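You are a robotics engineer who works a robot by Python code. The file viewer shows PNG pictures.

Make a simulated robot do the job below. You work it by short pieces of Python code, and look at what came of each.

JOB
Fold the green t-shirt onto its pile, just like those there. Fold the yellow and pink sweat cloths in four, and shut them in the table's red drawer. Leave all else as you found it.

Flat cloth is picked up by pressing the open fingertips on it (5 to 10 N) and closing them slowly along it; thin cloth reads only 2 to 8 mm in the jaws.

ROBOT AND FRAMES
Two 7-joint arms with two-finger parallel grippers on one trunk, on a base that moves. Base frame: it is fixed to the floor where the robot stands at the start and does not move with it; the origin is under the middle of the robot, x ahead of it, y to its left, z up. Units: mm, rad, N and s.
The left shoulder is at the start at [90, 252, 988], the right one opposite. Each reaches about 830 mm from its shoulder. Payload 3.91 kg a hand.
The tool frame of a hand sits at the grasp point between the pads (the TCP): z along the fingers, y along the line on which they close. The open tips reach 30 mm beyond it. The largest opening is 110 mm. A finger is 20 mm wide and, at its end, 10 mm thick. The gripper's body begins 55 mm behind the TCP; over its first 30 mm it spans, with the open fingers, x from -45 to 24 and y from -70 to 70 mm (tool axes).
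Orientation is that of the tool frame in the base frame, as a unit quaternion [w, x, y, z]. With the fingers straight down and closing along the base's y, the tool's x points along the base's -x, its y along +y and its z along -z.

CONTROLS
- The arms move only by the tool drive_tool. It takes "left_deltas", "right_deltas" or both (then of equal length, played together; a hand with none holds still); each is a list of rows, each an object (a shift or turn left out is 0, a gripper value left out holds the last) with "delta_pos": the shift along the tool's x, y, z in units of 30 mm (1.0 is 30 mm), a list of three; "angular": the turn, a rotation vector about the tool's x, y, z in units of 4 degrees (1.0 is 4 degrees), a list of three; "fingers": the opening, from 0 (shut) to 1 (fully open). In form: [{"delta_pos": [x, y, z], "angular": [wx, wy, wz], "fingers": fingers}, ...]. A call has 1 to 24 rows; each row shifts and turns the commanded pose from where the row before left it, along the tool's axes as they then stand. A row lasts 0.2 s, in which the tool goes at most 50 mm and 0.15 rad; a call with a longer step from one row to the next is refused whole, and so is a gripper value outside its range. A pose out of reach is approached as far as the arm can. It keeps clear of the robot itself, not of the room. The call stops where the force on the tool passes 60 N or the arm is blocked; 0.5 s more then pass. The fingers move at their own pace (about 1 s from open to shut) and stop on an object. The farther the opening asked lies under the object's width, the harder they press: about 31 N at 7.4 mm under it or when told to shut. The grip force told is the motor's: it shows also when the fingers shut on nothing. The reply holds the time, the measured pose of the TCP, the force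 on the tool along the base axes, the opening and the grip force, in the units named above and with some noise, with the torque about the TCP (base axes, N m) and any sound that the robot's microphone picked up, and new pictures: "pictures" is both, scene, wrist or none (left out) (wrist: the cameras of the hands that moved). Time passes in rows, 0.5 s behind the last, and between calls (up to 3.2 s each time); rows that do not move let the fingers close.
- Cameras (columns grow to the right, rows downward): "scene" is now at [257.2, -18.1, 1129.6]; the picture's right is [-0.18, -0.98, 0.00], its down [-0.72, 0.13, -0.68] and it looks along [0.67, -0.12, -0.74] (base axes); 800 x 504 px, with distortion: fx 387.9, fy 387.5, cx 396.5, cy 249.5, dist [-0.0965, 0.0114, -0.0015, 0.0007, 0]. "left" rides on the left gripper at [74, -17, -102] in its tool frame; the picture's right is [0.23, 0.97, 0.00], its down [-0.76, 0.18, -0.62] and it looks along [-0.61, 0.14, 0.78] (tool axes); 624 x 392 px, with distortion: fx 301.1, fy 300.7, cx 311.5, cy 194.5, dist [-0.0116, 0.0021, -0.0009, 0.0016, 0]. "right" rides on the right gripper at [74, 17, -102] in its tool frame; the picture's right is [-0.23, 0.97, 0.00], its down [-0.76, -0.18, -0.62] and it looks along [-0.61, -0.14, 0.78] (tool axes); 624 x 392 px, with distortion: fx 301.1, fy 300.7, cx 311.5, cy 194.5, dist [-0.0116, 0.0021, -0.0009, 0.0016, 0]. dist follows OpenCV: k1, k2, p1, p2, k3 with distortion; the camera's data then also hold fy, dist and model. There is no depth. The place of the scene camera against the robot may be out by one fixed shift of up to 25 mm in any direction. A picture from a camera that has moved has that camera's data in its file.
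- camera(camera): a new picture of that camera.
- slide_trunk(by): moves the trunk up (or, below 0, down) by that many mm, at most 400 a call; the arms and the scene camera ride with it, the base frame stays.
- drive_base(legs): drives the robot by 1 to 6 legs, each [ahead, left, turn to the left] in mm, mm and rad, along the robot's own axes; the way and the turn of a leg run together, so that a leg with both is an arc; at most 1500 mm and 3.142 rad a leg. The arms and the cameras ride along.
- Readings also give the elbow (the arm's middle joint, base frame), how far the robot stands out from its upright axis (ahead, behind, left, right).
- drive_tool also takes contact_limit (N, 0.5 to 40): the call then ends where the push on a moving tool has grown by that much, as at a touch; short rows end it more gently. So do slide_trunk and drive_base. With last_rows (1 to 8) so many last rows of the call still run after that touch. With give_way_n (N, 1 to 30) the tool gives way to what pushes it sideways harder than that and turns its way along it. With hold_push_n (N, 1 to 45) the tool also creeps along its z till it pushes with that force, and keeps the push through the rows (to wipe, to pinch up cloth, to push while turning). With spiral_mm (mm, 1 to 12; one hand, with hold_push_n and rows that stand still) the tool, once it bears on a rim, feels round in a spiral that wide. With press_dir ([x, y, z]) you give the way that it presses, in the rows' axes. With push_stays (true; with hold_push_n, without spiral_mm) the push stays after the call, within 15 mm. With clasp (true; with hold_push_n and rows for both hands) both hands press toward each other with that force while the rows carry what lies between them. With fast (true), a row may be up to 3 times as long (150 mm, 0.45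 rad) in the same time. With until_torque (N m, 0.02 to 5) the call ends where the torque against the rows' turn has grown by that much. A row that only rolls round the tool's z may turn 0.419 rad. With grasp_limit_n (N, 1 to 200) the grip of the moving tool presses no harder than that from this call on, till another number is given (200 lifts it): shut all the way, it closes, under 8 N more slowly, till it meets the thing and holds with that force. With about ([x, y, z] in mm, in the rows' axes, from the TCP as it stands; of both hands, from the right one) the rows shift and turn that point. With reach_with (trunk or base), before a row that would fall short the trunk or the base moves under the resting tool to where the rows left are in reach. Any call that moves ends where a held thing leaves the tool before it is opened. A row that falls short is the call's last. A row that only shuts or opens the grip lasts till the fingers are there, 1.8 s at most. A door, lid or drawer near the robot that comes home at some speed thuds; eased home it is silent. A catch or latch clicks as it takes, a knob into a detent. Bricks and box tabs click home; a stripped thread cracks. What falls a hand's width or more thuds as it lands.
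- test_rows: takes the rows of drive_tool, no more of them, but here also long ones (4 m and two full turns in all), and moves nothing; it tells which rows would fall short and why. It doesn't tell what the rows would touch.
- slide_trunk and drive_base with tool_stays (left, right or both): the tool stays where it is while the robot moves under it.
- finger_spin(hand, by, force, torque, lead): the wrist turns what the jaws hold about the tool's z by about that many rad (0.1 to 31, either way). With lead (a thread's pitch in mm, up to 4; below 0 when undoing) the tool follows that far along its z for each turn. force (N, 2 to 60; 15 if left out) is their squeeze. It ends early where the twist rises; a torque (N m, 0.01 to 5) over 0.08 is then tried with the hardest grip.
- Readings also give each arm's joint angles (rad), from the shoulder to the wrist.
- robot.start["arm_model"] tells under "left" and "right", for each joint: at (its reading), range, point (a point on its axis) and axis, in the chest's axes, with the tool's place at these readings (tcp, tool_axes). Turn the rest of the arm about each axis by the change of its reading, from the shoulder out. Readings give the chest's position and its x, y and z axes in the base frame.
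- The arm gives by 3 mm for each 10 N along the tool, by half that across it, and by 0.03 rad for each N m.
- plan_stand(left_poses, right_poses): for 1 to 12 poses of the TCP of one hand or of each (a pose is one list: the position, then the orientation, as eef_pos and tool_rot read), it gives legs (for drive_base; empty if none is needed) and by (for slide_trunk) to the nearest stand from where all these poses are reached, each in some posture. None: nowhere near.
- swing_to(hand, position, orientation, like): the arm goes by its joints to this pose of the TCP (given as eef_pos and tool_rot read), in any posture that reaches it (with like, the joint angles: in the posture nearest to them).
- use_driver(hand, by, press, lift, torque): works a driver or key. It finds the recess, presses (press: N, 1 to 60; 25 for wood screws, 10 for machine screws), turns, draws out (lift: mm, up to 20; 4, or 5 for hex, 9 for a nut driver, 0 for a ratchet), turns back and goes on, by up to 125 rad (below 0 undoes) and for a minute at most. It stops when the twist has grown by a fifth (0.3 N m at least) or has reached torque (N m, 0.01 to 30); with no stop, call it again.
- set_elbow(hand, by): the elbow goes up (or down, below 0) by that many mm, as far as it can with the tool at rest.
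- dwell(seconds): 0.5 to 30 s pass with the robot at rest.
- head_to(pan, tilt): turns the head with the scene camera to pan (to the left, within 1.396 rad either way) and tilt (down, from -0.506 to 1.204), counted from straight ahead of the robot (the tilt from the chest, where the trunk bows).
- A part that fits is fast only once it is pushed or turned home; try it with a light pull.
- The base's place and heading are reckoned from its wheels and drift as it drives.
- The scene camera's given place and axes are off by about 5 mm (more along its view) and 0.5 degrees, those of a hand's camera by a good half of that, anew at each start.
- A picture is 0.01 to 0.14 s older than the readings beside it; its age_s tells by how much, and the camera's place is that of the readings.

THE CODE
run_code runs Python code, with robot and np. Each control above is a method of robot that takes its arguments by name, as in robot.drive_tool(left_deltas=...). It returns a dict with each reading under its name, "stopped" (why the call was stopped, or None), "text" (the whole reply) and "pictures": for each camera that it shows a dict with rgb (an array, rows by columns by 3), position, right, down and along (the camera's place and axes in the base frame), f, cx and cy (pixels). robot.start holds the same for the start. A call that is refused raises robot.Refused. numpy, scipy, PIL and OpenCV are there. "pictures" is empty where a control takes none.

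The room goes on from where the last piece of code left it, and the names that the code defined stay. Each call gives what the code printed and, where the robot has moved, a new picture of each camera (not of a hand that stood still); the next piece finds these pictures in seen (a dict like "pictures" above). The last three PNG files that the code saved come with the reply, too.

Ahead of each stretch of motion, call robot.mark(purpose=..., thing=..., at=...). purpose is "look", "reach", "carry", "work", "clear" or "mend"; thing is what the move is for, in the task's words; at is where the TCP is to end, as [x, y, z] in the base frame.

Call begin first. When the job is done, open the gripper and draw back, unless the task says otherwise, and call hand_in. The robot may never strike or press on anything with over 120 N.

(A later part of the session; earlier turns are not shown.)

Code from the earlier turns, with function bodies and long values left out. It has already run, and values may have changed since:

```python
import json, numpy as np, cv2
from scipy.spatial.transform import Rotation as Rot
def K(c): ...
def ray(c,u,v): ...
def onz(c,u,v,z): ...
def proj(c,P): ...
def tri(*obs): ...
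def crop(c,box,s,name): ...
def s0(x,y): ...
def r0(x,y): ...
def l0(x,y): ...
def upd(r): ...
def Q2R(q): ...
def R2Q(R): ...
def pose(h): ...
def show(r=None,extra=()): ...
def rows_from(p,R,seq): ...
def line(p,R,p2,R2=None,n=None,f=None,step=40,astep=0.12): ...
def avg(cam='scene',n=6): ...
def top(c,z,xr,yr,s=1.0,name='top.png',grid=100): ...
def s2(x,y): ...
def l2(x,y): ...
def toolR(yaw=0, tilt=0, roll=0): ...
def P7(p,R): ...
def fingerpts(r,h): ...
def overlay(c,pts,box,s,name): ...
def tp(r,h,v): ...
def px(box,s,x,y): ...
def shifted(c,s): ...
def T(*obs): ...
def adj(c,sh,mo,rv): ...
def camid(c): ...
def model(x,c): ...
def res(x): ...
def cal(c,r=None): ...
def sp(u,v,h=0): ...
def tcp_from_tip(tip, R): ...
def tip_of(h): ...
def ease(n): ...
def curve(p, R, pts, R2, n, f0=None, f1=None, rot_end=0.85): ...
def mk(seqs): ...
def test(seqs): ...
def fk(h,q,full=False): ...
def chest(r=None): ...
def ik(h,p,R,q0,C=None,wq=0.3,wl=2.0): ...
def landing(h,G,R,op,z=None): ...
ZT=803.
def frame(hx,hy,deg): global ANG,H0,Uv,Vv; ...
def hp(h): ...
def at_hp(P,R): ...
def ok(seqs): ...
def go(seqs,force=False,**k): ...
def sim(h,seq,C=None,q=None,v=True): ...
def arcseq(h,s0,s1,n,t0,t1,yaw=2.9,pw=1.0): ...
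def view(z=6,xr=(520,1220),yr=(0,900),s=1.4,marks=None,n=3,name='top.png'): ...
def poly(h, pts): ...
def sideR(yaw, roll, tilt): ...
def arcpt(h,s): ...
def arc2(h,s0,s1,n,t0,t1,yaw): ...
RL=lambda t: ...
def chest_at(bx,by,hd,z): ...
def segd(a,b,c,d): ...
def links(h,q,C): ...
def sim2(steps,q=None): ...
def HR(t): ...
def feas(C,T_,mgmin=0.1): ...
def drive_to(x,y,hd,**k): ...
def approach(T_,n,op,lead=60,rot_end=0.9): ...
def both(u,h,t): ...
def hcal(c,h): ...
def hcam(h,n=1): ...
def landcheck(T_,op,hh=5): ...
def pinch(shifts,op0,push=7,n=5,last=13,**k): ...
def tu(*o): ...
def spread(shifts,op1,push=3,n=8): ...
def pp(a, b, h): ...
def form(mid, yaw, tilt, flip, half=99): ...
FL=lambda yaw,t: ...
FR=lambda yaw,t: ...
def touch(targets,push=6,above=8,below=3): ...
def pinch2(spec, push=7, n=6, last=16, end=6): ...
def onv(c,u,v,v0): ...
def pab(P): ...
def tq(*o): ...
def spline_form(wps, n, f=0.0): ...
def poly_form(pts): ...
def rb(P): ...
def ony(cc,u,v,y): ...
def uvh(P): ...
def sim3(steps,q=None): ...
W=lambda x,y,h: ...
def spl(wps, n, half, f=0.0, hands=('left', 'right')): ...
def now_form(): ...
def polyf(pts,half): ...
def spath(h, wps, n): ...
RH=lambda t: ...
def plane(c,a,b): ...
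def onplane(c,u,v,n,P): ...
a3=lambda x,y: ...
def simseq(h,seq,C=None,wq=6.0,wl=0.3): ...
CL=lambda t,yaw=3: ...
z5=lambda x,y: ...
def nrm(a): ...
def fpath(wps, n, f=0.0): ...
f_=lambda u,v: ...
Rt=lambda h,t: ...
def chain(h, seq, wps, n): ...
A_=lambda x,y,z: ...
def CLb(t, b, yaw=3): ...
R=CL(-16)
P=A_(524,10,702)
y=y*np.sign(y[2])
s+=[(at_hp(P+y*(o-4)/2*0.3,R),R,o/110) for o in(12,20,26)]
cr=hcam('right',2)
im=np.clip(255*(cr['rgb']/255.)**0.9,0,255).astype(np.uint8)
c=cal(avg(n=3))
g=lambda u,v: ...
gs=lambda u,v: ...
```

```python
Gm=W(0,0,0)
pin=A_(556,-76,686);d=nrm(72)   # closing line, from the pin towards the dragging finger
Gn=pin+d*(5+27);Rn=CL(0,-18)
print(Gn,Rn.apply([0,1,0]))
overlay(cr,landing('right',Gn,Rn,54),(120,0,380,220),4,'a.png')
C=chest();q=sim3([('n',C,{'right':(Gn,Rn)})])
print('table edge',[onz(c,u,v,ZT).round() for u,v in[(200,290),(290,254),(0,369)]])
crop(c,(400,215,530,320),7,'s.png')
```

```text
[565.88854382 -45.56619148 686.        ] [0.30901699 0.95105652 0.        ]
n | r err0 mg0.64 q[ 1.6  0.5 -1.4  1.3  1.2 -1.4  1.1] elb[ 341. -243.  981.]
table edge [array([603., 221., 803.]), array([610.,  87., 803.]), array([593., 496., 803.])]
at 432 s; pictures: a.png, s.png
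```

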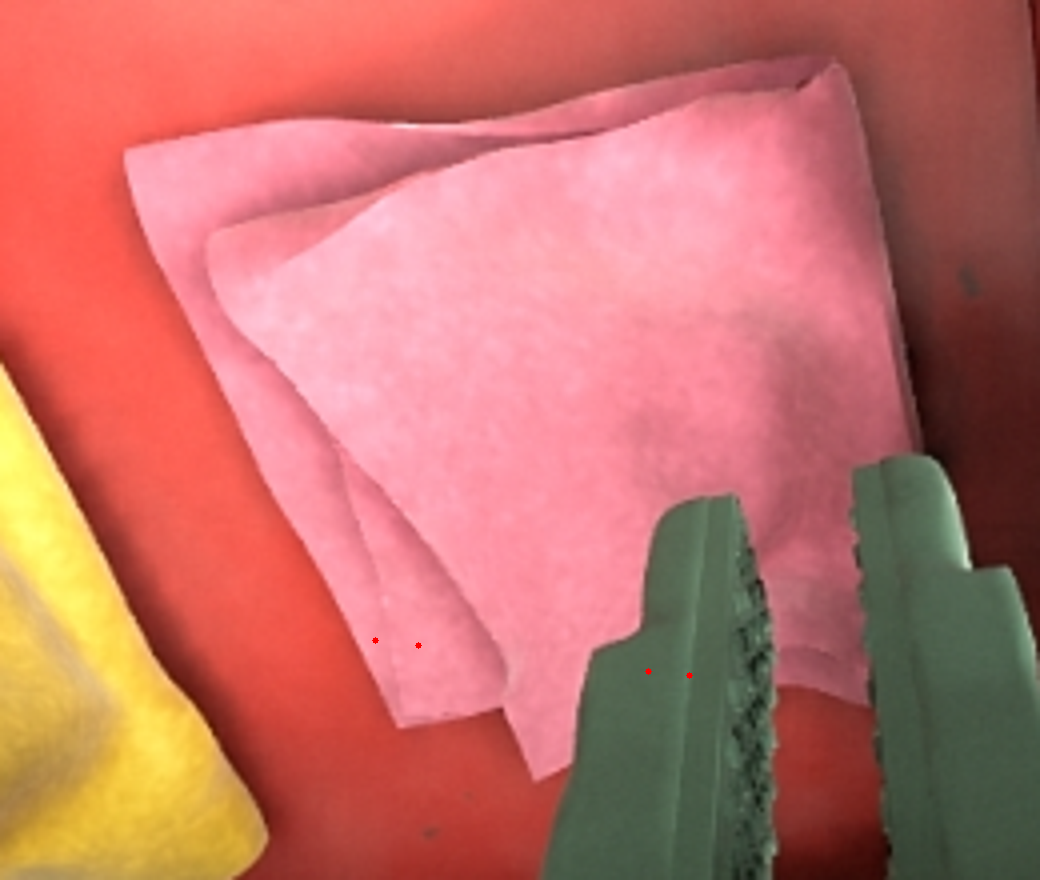

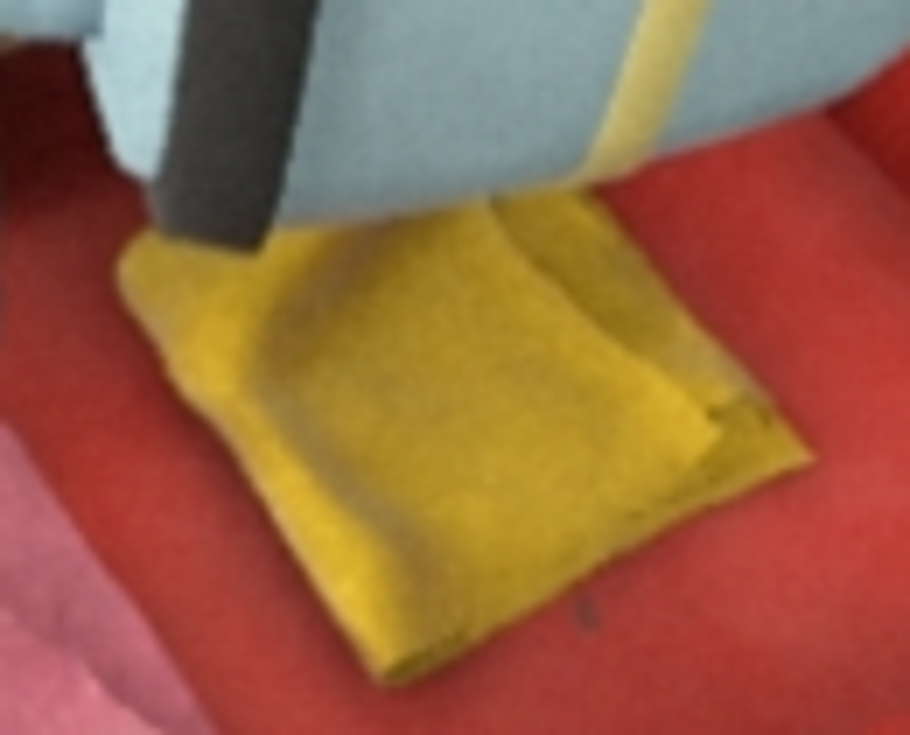

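```python
d=nrm(80);Rn=CL(2,-10);Gn=A_(540,-79,683)+d*31
robot.mark(purpose='mend',thing='pink sweat cloth',at=at_hp(Gn,Rn).round().tolist())
r=go({'right':spath('right',[(Gn+[-8,18,75],CL(1,-6),50/110),(Gn+[0,0,38],Rn,62/110)],6)},pictures='none');show()
cr=hcam('right',2);overlay(cr,landing('right',Gn+[0,0,2],Rn,62),(100,0,540,240),2.5,'a.png');
```

```text
t 433.8 stopped: None
left [357.3, 439.6, 943.0] [0.046, 0.645, 0.761, 0.054] F [0.0, -0.2, 0.2] open 38.7 grip 0.2 elb [195.0, 713.0, 1137.2] q [2.203, 1.3, -1.696, 2.51, 1.466, -1.52, -0.188]
right [545.8, -48.9, 750.4] [0.004, 0.088, 0.996, 0.016] F [-0.2, -0.2, 0.1] open 61.9 grip 0.1 elb [330.1, -271.9, 993.0] q [1.569, 0.611, -1.396, 1.508, 1.194, -1.403, 1.058]
base [4.2, 151.2, -0.005] chest [56.9, 148.7, 1133.5] [0.8839, -0.0056, -0.4676] trunk [-387.0, 127.0] out [590.0, 300.0, 630.0, 490.0]
at 434 s; pictures: scene, right, a.png
```

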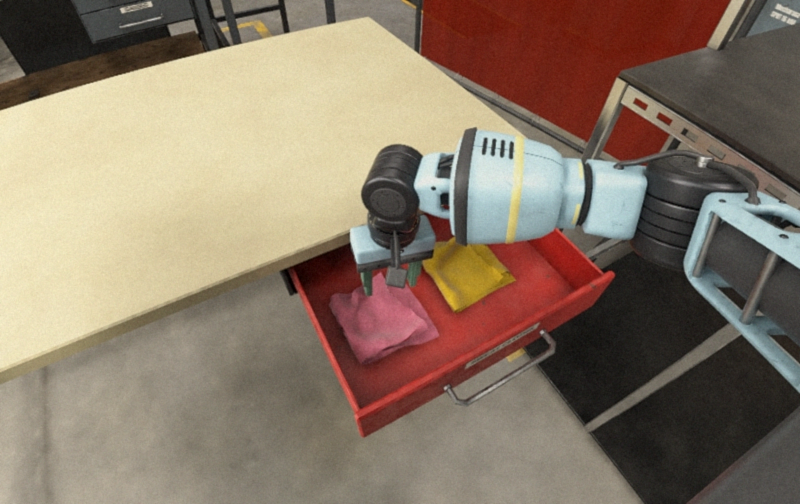

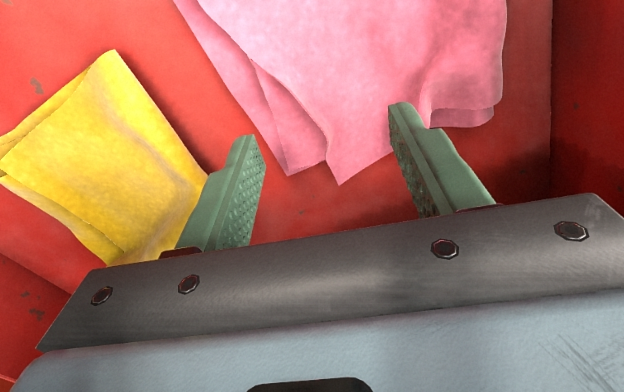

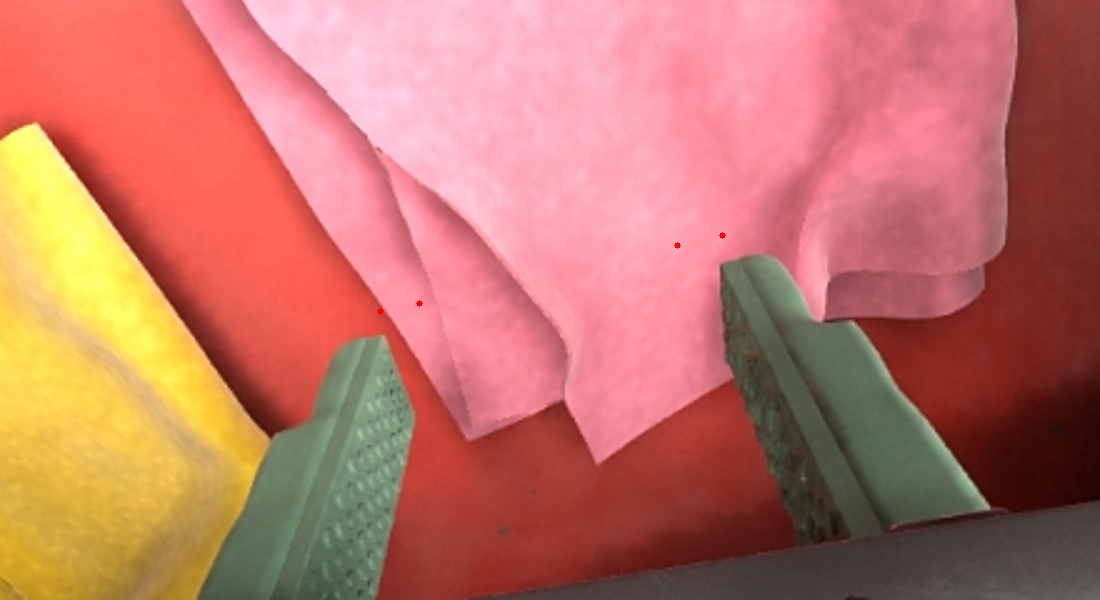

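```python
r=touch({'right':(Gn+[1,2,1],Rn)},push=4,above=9,below=5);print(hp('right'))
r=spread({'right':-d*10.5},41,push=4,n=5)
show();print(hp('right'))
cr=hcam('right',2);crop(cr,(100,0,540,240),2.5,'a.png')
c=cal(avg(n=3));crop(c,(290,220,510,420),4.5,'s.png')
```

```text
{'right': (array([ 546.2,  -46.7, -124.1]), [-0.5, -0.5, 4.5])}
[546.1897556  -46.68412978 678.91733915]
t 438.4 stopped: None
left [357.0, 439.7, 943.1] [0.046, 0.645, 0.761, 0.054] F [0.0, -0.3, 0.2] open 38.7 grip 0.0 elb [195.0, 713.0, 1137.2] q [2.201, 1.3, -1.696, 2.51, 1.466, -1.52, -0.188]
right [544.1, -57.3, 708.8] [0.002, 0.086, 0.996, 0.017] F [0.3, 0.9, 4.1] open 40.0 grip 0.0 elb [322.9, -267.0, 974.9] q [1.504, 0.593, -1.403, 1.429, 1.157, -1.332, 1.005]
base [4.2, 151.2, -0.005] chest [56.6, 148.8, 1133.5] [0.8841, -0.0056, -0.4673] trunk [-387.0, 127.0] out [590.0, 300.0, 630.0, 490.0]
[544.30730115 -56.29410326 678.81758519]
at 438 s; pictures: scene, right, a.png, s.png
```

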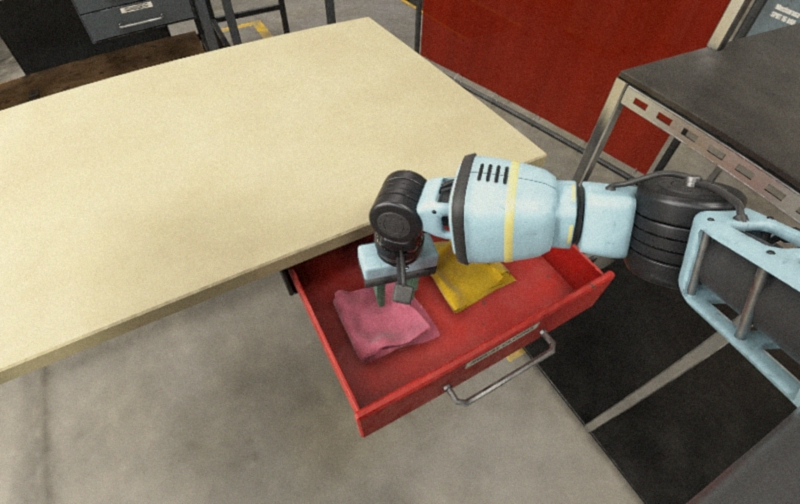

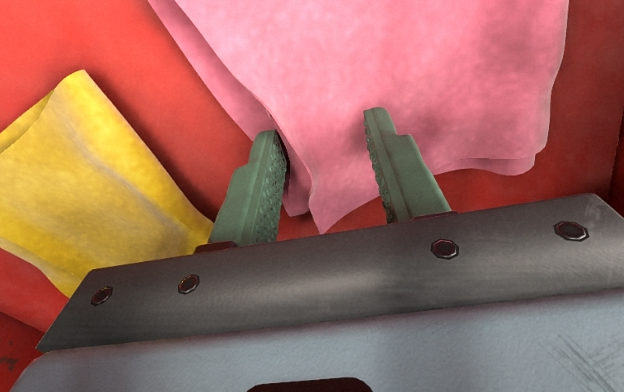

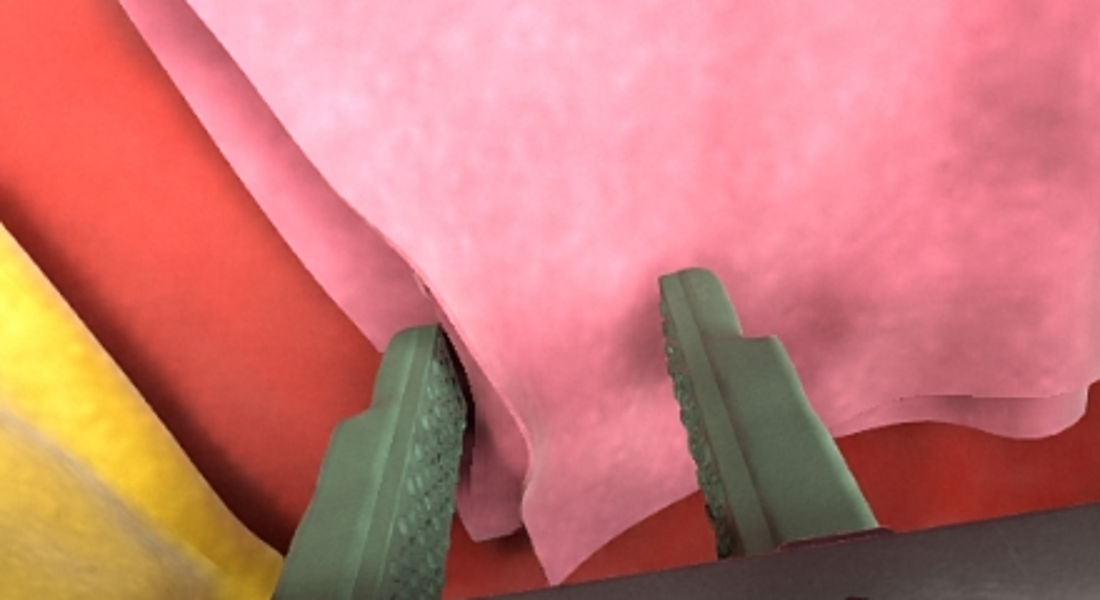

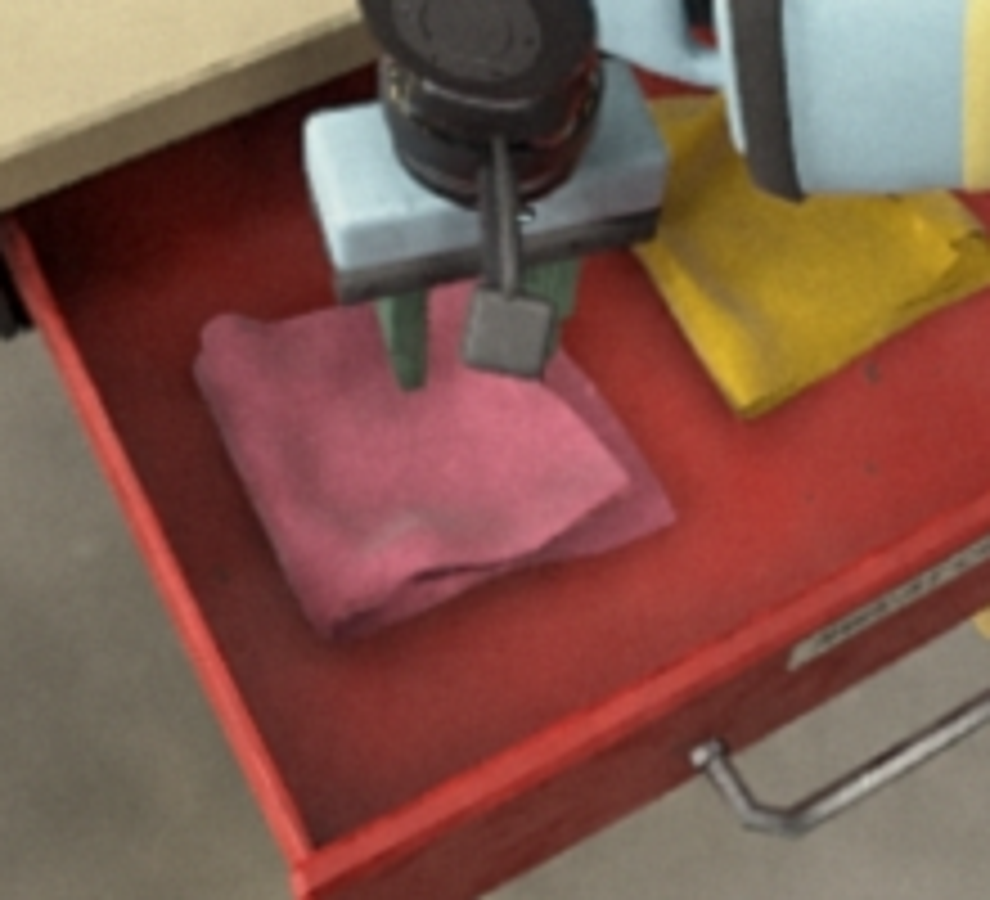

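```python
robot.mark(purpose='reach',thing='red drawer',at=[312,-142,722])
P=hp('right')
r=go({'right':spath('right',[(P+[0,0,25],Rn,40/110),(A_(525,-65,765),CL(1,-6),30/110),(A_(455,-95,805),CL(0,0),16/110)],8)},pictures='none');show()
cr=hcam('right',3);top(cr,684,(420,680),(-290,100),2.7,'top.png',50)
c=cal(avg(n=4));crop(c,(300,200,530,390),4.5,'s.png');crop(cr,(100,0,560,220),2.4,'r.png')
```

```text
t 440.5 stopped: None
left [357.2, 439.6, 943.0] [0.046, 0.645, 0.761, 0.054] F [0.0, -0.2, 0.1] open 38.7 grip 0.1 elb [195.0, 713.0, 1137.2] q [2.203, 1.3, -1.695, 2.51, 1.468, -1.522, -0.188]
right [456.0, -96.0, 833.7] [-0.003, 0.0, 1.0, 0.003] F [0.1, 0.1, 0.0] open 16.0 grip 0.1 elb [280.0, -348.9, 1032.2] q [1.611, 0.909, -1.333, 2.0, 1.283, -1.573, 1.052]
base [4.2, 151.1, -0.005] chest [57.0, 148.6, 1133.0] [0.8836, -0.0055, -0.4683] trunk [-388.0, 126.0] out [500.0, 300.0, 630.0, 570.0]
at 440 s; pictures: scene, right, top.png, s.png, r.png
```

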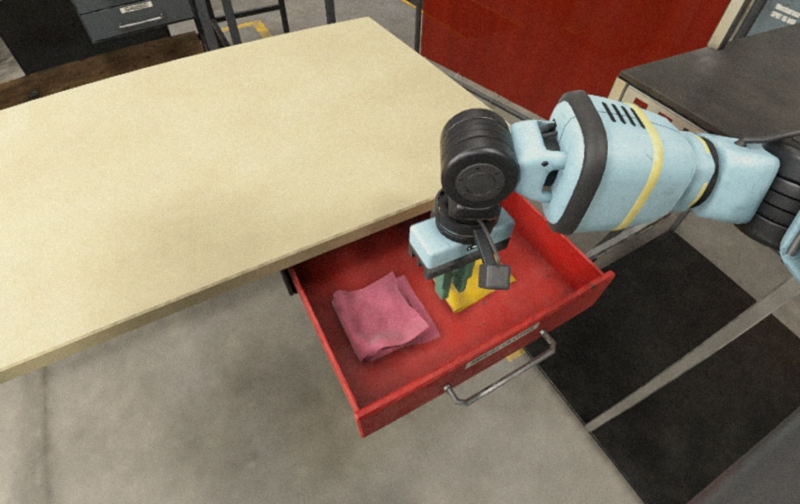

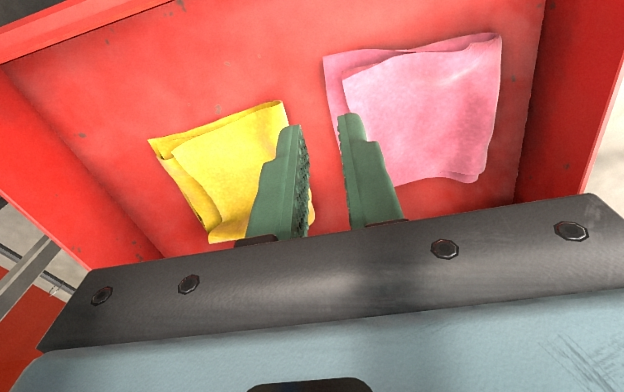

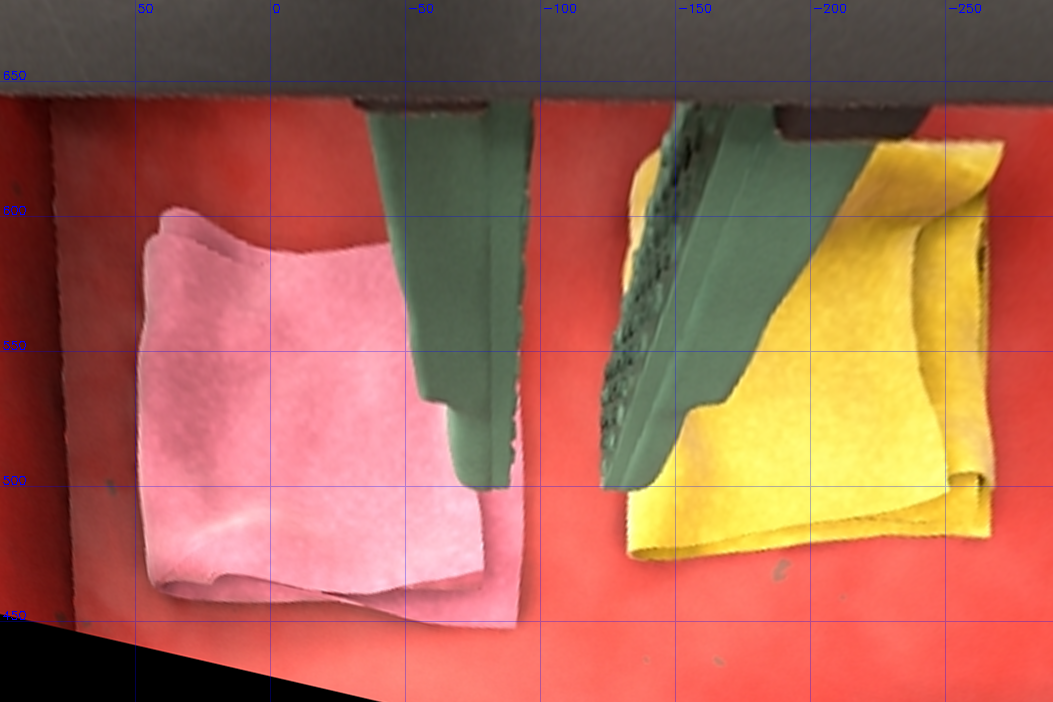

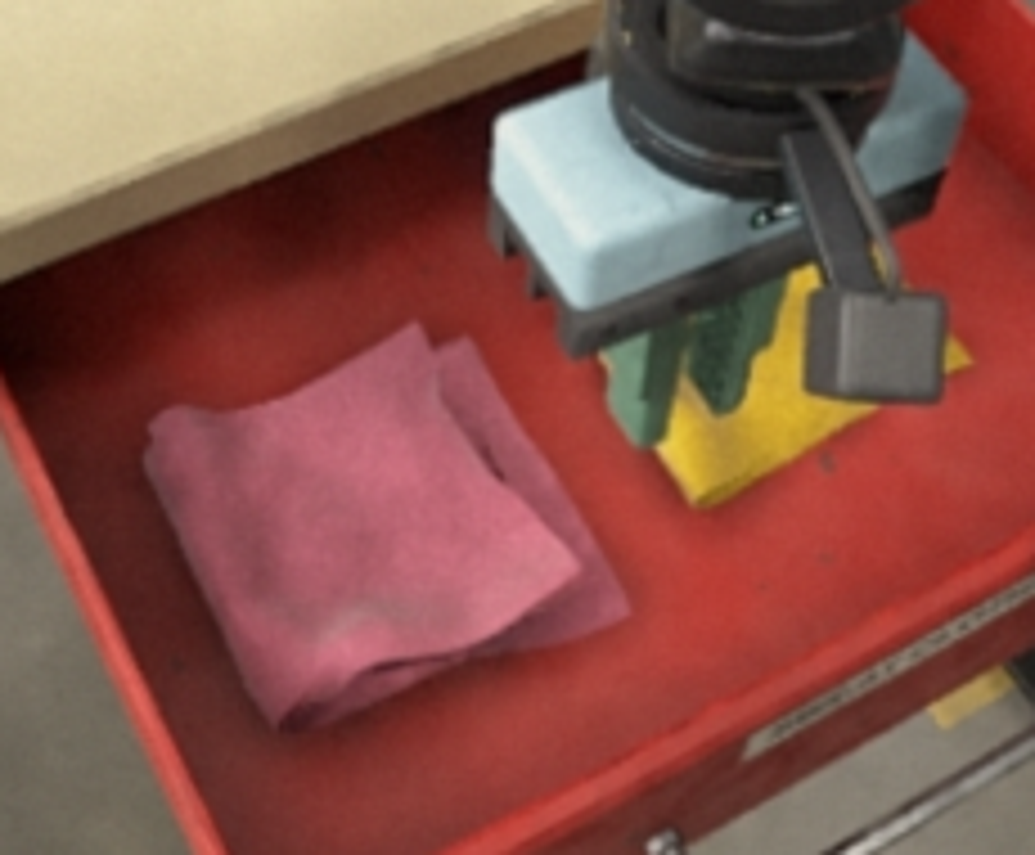

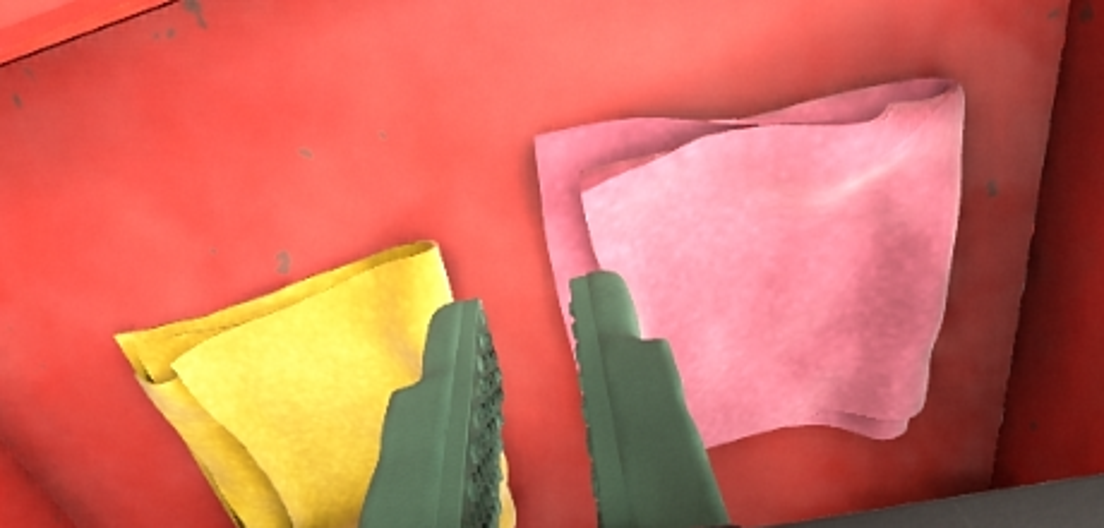

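```python
b1,b2=onz(c,467,403,705.5),onz(c,552,351,705.5);print(b1.round(),b2.round())
def pushpose(bar,t,s=14,gap=0):
    R=Rot.from_euler('z',3,degrees=True)*Rot.from_euler('y',-t,degrees=True)*CL(0,0)
    z=R.apply([0,0,1]);n=-R.apply([1,0,0]);return bar-n*(15.5+gap)+z*s,R
B0=(b1+b2)/2;print(B0)
P1,R1=pushpose(B0,6,gap=9)
s=spath('right',[(A_(385,-122,803),CLb(0,2),0),(A_(335,-138,785),CLb(0,2),0),(A_(316,-142,745),CLb(0,-1),0),(P1,R1,0)],11)
print(P1,ok({'right':s}))
r=go({'right':s},pictures='none');show()
cr=hcam('right',2);overlay(cr,[b1,B0,b2],(0,0,624,300),1.7,'a.png');
```

```text
[332. -61. 706.] [ 340. -219.  706.]
[ 335.81536576 -140.16298892  705.5       ]
[ 312.94436474 -141.36160729  689.01574611] True
t 443.1 stopped: None
left [357.3, 439.5, 943.1] [0.046, 0.645, 0.761, 0.054] F [0.0, -0.2, 0.2] open 38.7 grip 0.0 elb [195.0, 713.0, 1137.2] q [2.203, 1.3, -1.696, 2.51, 1.466, -1.52, -0.188]
right [309.9, -142.1, 718.1] [0.052, -0.026, 0.998, 0.001] F [-0.6, -0.2, 0.1] open 0.0 grip 24.0 elb [170.0, -405.0, 1018.2] q [1.225, 1.21, -1.517, 2.327, 0.735, -1.232, 1.199]
base [4.2, 151.1, -0.005] chest [56.9, 148.6, 1133.5] [0.8839, -0.0055, -0.4676] trunk [-388.0, 126.0] out [400.0, 300.0, 630.0, 620.0]
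at 443 s; pictures: scene, right, a.png
```

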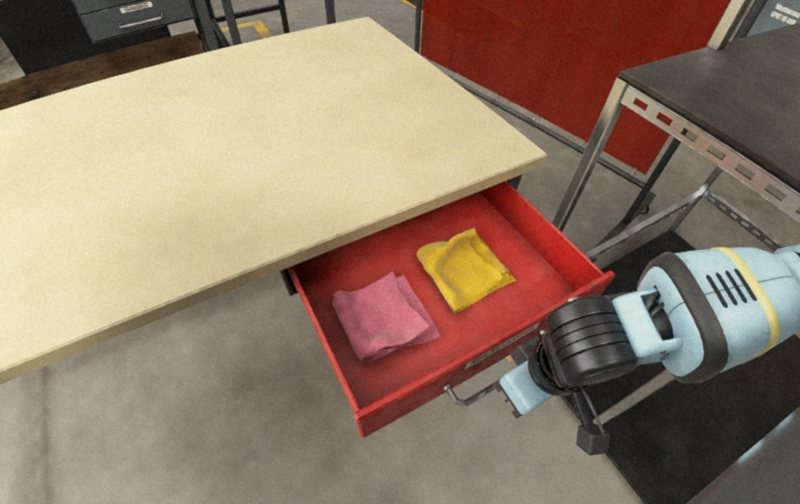

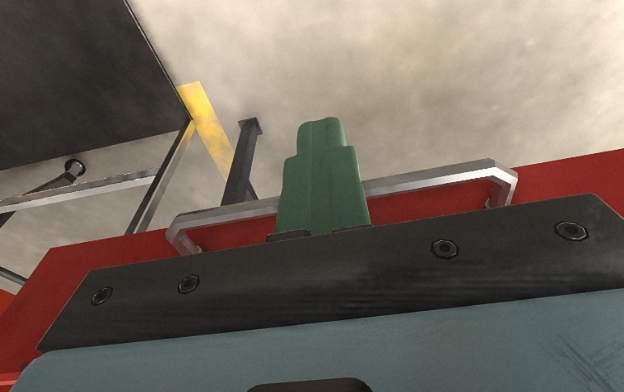

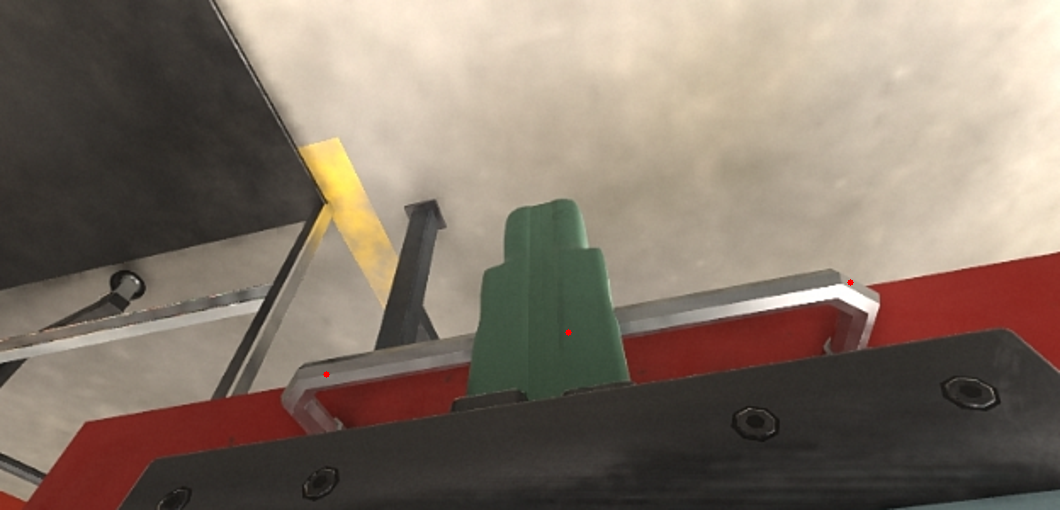

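```python
Dn=nrm(3)
Pe,Re=pushpose(B0+Dn*265,24)
robot.mark(purpose='work',thing='red drawer',at=at_hp(Pe,Re).round().tolist())
s=[]
for e in ease(17):
    u=-9+e*(243+9);P,R=pushpose(B0+Dn*u,6+18*e);s.append((at_hp(P,R),R,0.0))
r=go({'right':s},pictures='none');print(hp('right'),r['right_contact_force'])
if not r['stopped']:
    s=[(at_hp(*pushpose(B0+Dn*u,24)),Re,0.0) for u in np.linspace(243,276,9)[1:]]
    r=go({'right':s},pictures='none',contact_limit=18)
    print(r['text'][:600])
show();print(hp('right'),Pe)
c=cal(avg(n=3));crop(c,(250,130,560,340),3.3,'s.png')
```

```text
[ 564.10433458 -127.49246236  685.92666899] [-14.0, -0.1, -1.9]
STOPPED stopped in row 8 (right hand): the force on the tool changed by as much as was asked; the commanded pose now lies on the row's line, as far along as the tool got
clock: 449.6
left_eef_pos: [357.0, 439.7, 943.1]
left_tool_rot: [0.046, 0.645, 0.761, 0.054]
left_contact_force: [0.0, 0.0, 0.3]
left_moment: [-0.02, -0.03, 0.0]
left_opening: 38.7
left_gripper_force: 0.0
left_joint angles: [2.201, 1.3, -1.696, 2.51, 1.466, -1.52, -0.188]
left_elbow: [195.0, 713.0, 1137.2]
right_eef_pos: [584.5, -126.1, 712.3]
right_tool_rot: [0.202, -0.026, 0.979, 0.005]
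right_contact_force: [-5.6, -0.5, -1.3]
right_moment: [-0.01, -0.17, -0.02]
right_opening: 0.0
right_gripper_force: 23.9
right_joint angles: [1.452, 0.785, -1.412, 1.56, 0.822, -1.014, 0.871]
right_elbow: [28
t 449.6 stopped: stopped in row 8 (right hand): the force on the tool changed by as much as was asked; the commanded pose now lies on the row's line, as far along as the tool got
left [357.0, 439.7, 943.1] [0.046, 0.645, 0.761, 0.054] F [0.0, 0.0, 0.3] open 38.7 grip 0.0 elb [195.0, 713.0, 1137.2] q [2.201, 1.3, -1.696, 2.51, 1.466, -1.52, -0.188]
right [584.5, -126.1, 712.3] [0.202, -0.026, 0.979, 0.005] F [-5.6, -0.5, -1.3] open 0.0 grip 23.9 elb [285.0, -319.0, 981.8] q [1.452, 0.785, -1.412, 1.56, 0.822, -1.014, 0.871]
base [4.5, 151.1, -0.004] chest [56.5, 148.8, 1133.8] [0.8842, -0.0052, -0.4671] trunk [-388.0, 126.0] out [600.0, 300.0, 630.0, 540.0]
[ 596.35832035 -125.49114712  684.74987229] [ 591.99815275 -126.73701796  686.40594563]
at 450 s; pictures: scene, right, s.png
```

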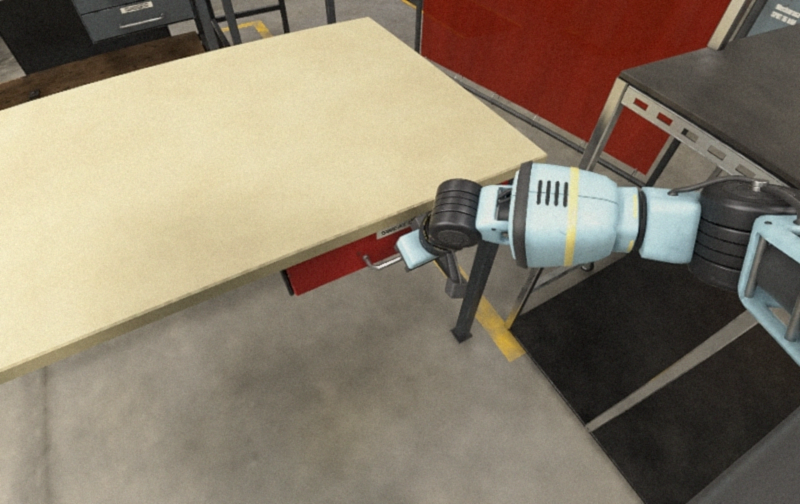

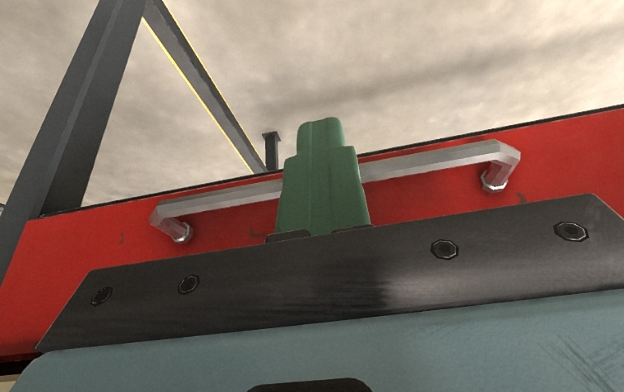

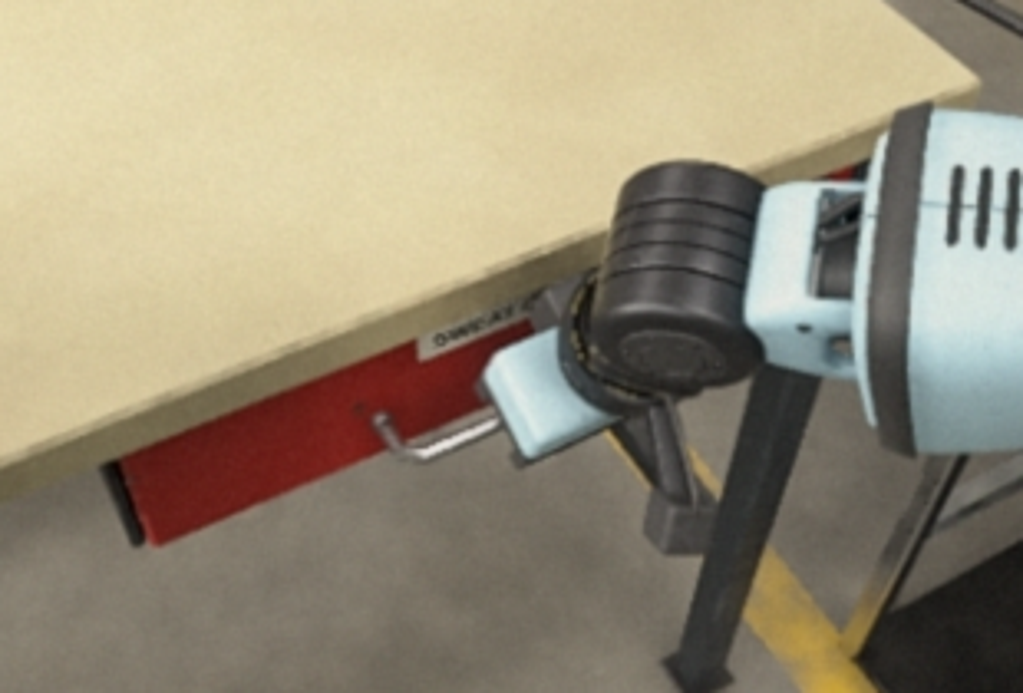

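```python
robot.mark(purpose='clear',thing='red drawer',at=[430,-190,815])
P=hp('right');R=pose('right')[1]
r=go({'right':spath('right',[(P-Dn*45+[0,0,8],R,10/110),(A_(480,-160,735),CLb(0,-16),45/110),(A_(435,-215,790),CLb(0,-8),70/110)],9)},pictures='none');show()
c=cal(avg(n=4));crop(c,(250,130,560,340),3.3,'s.png')
cr=hcam('right',2);crop(cr,(0,0,624,392),1.5,'r.png')
robot.mark(purpose='look',thing='green t-shirt',at=pose('right')[0].round().tolist())
r=upd(robot.head_to(pan=0.72,tilt=0.62))
c2=cal(avg(n=4));crop(c2,(150,60,550,360),2.5,'p.png')
```

```text
t 451.9 stopped: None
left [357.3, 439.6, 942.9] [0.046, 0.645, 0.761, 0.054] F [-0.2, 0.0, 0.4] open 38.7 grip 0.0 elb [195.0, 713.0, 1137.2] q [2.203, 1.3, -1.696, 2.51, 1.466, -1.52, -0.188]
right [431.9, -215.5, 819.4] [0.071, -0.028, 0.997, -0.001] F [-0.3, 0.4, -0.5] open 70.2 grip 0.1 elb [178.2, -415.9, 1068.0] q [1.52, 1.288, -1.342, 2.107, 1.19, -1.302, 0.785]
base [4.2, 151.2, -0.005] chest [56.9, 148.9, 1133.5] [0.8837, -0.0055, -0.468] trunk [-388.0, 126.0] out [460.0, 300.0, 630.0, 630.0]
at 454 s; pictures: scene, right, s.png, r.png, p.png
```

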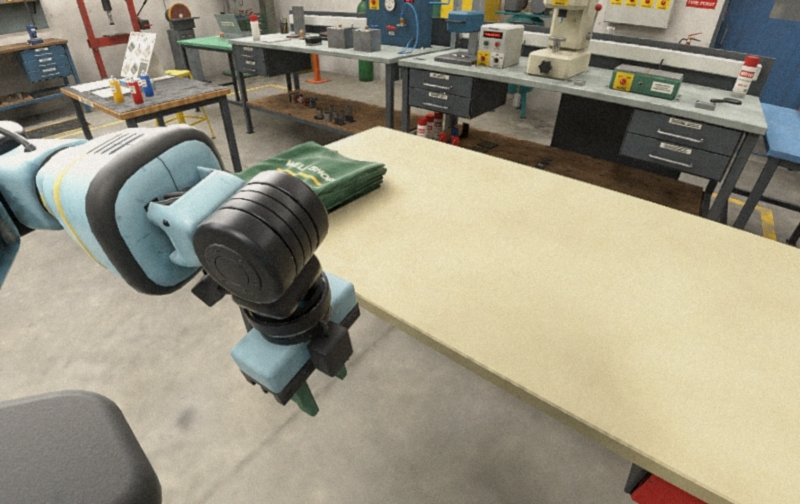

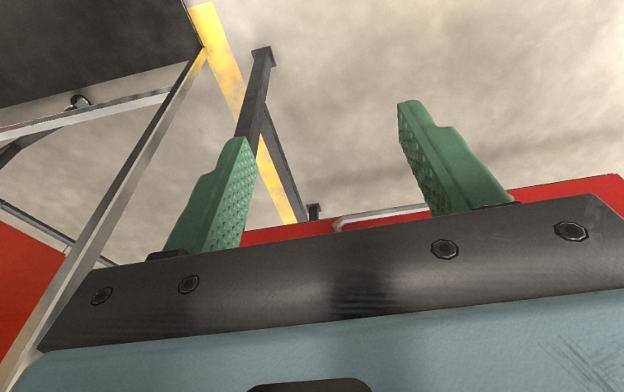

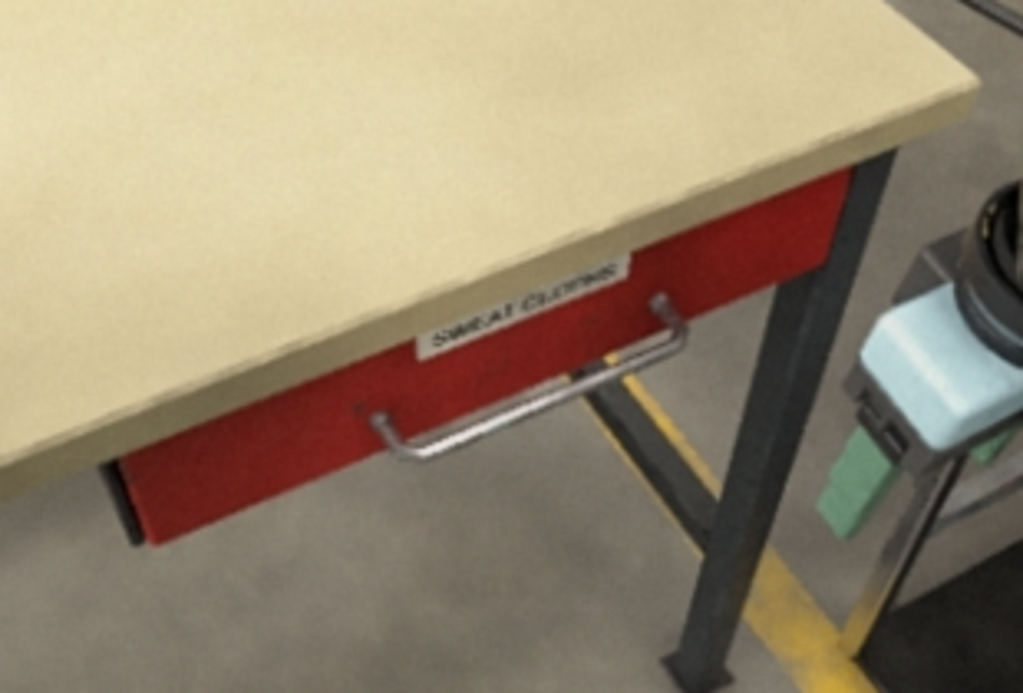

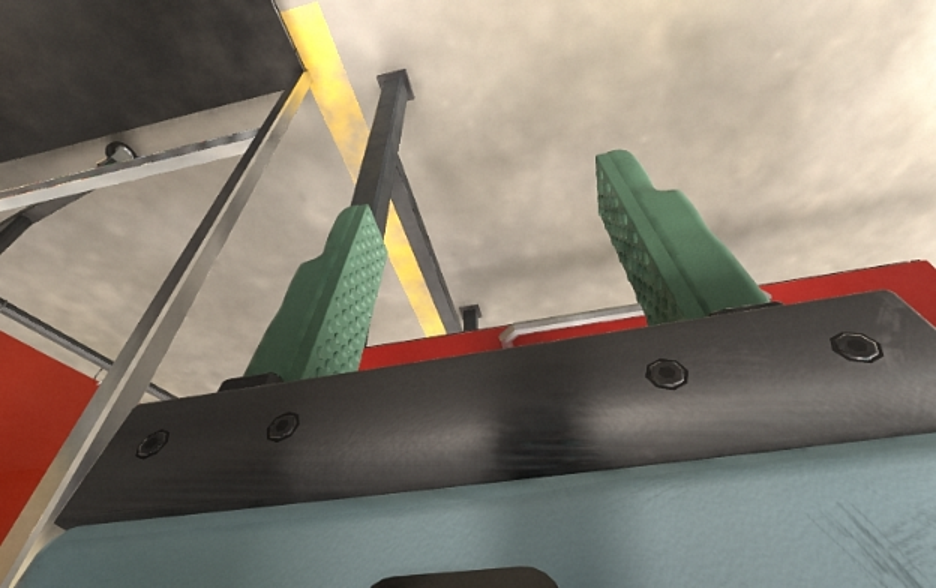

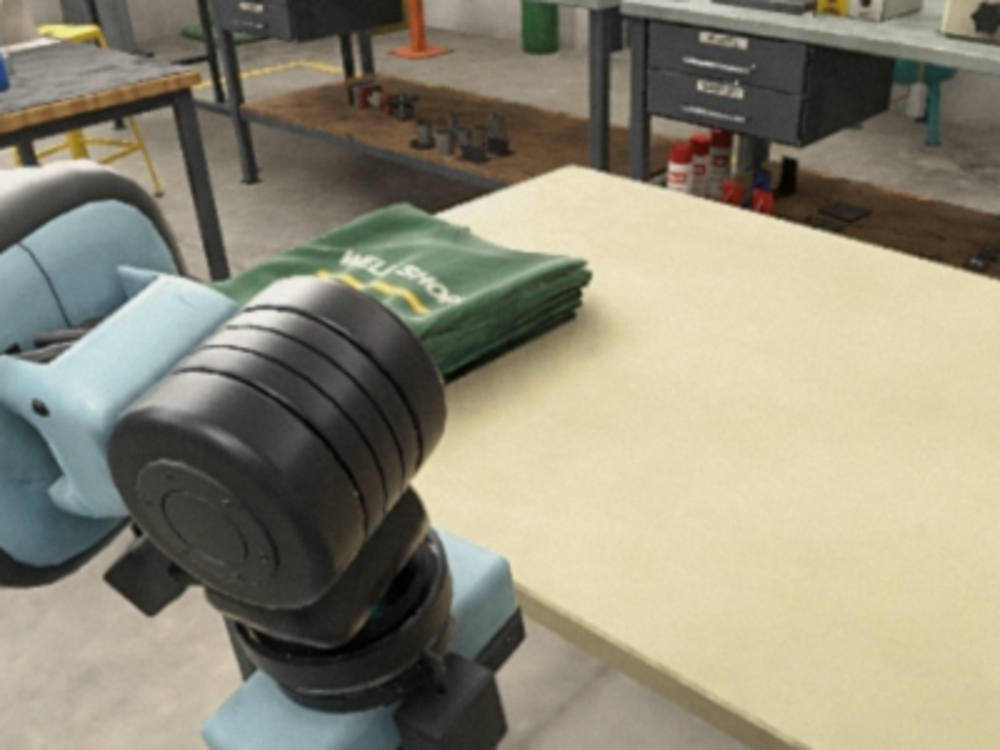

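Request:
hand_in()

```text
Handed in.
```

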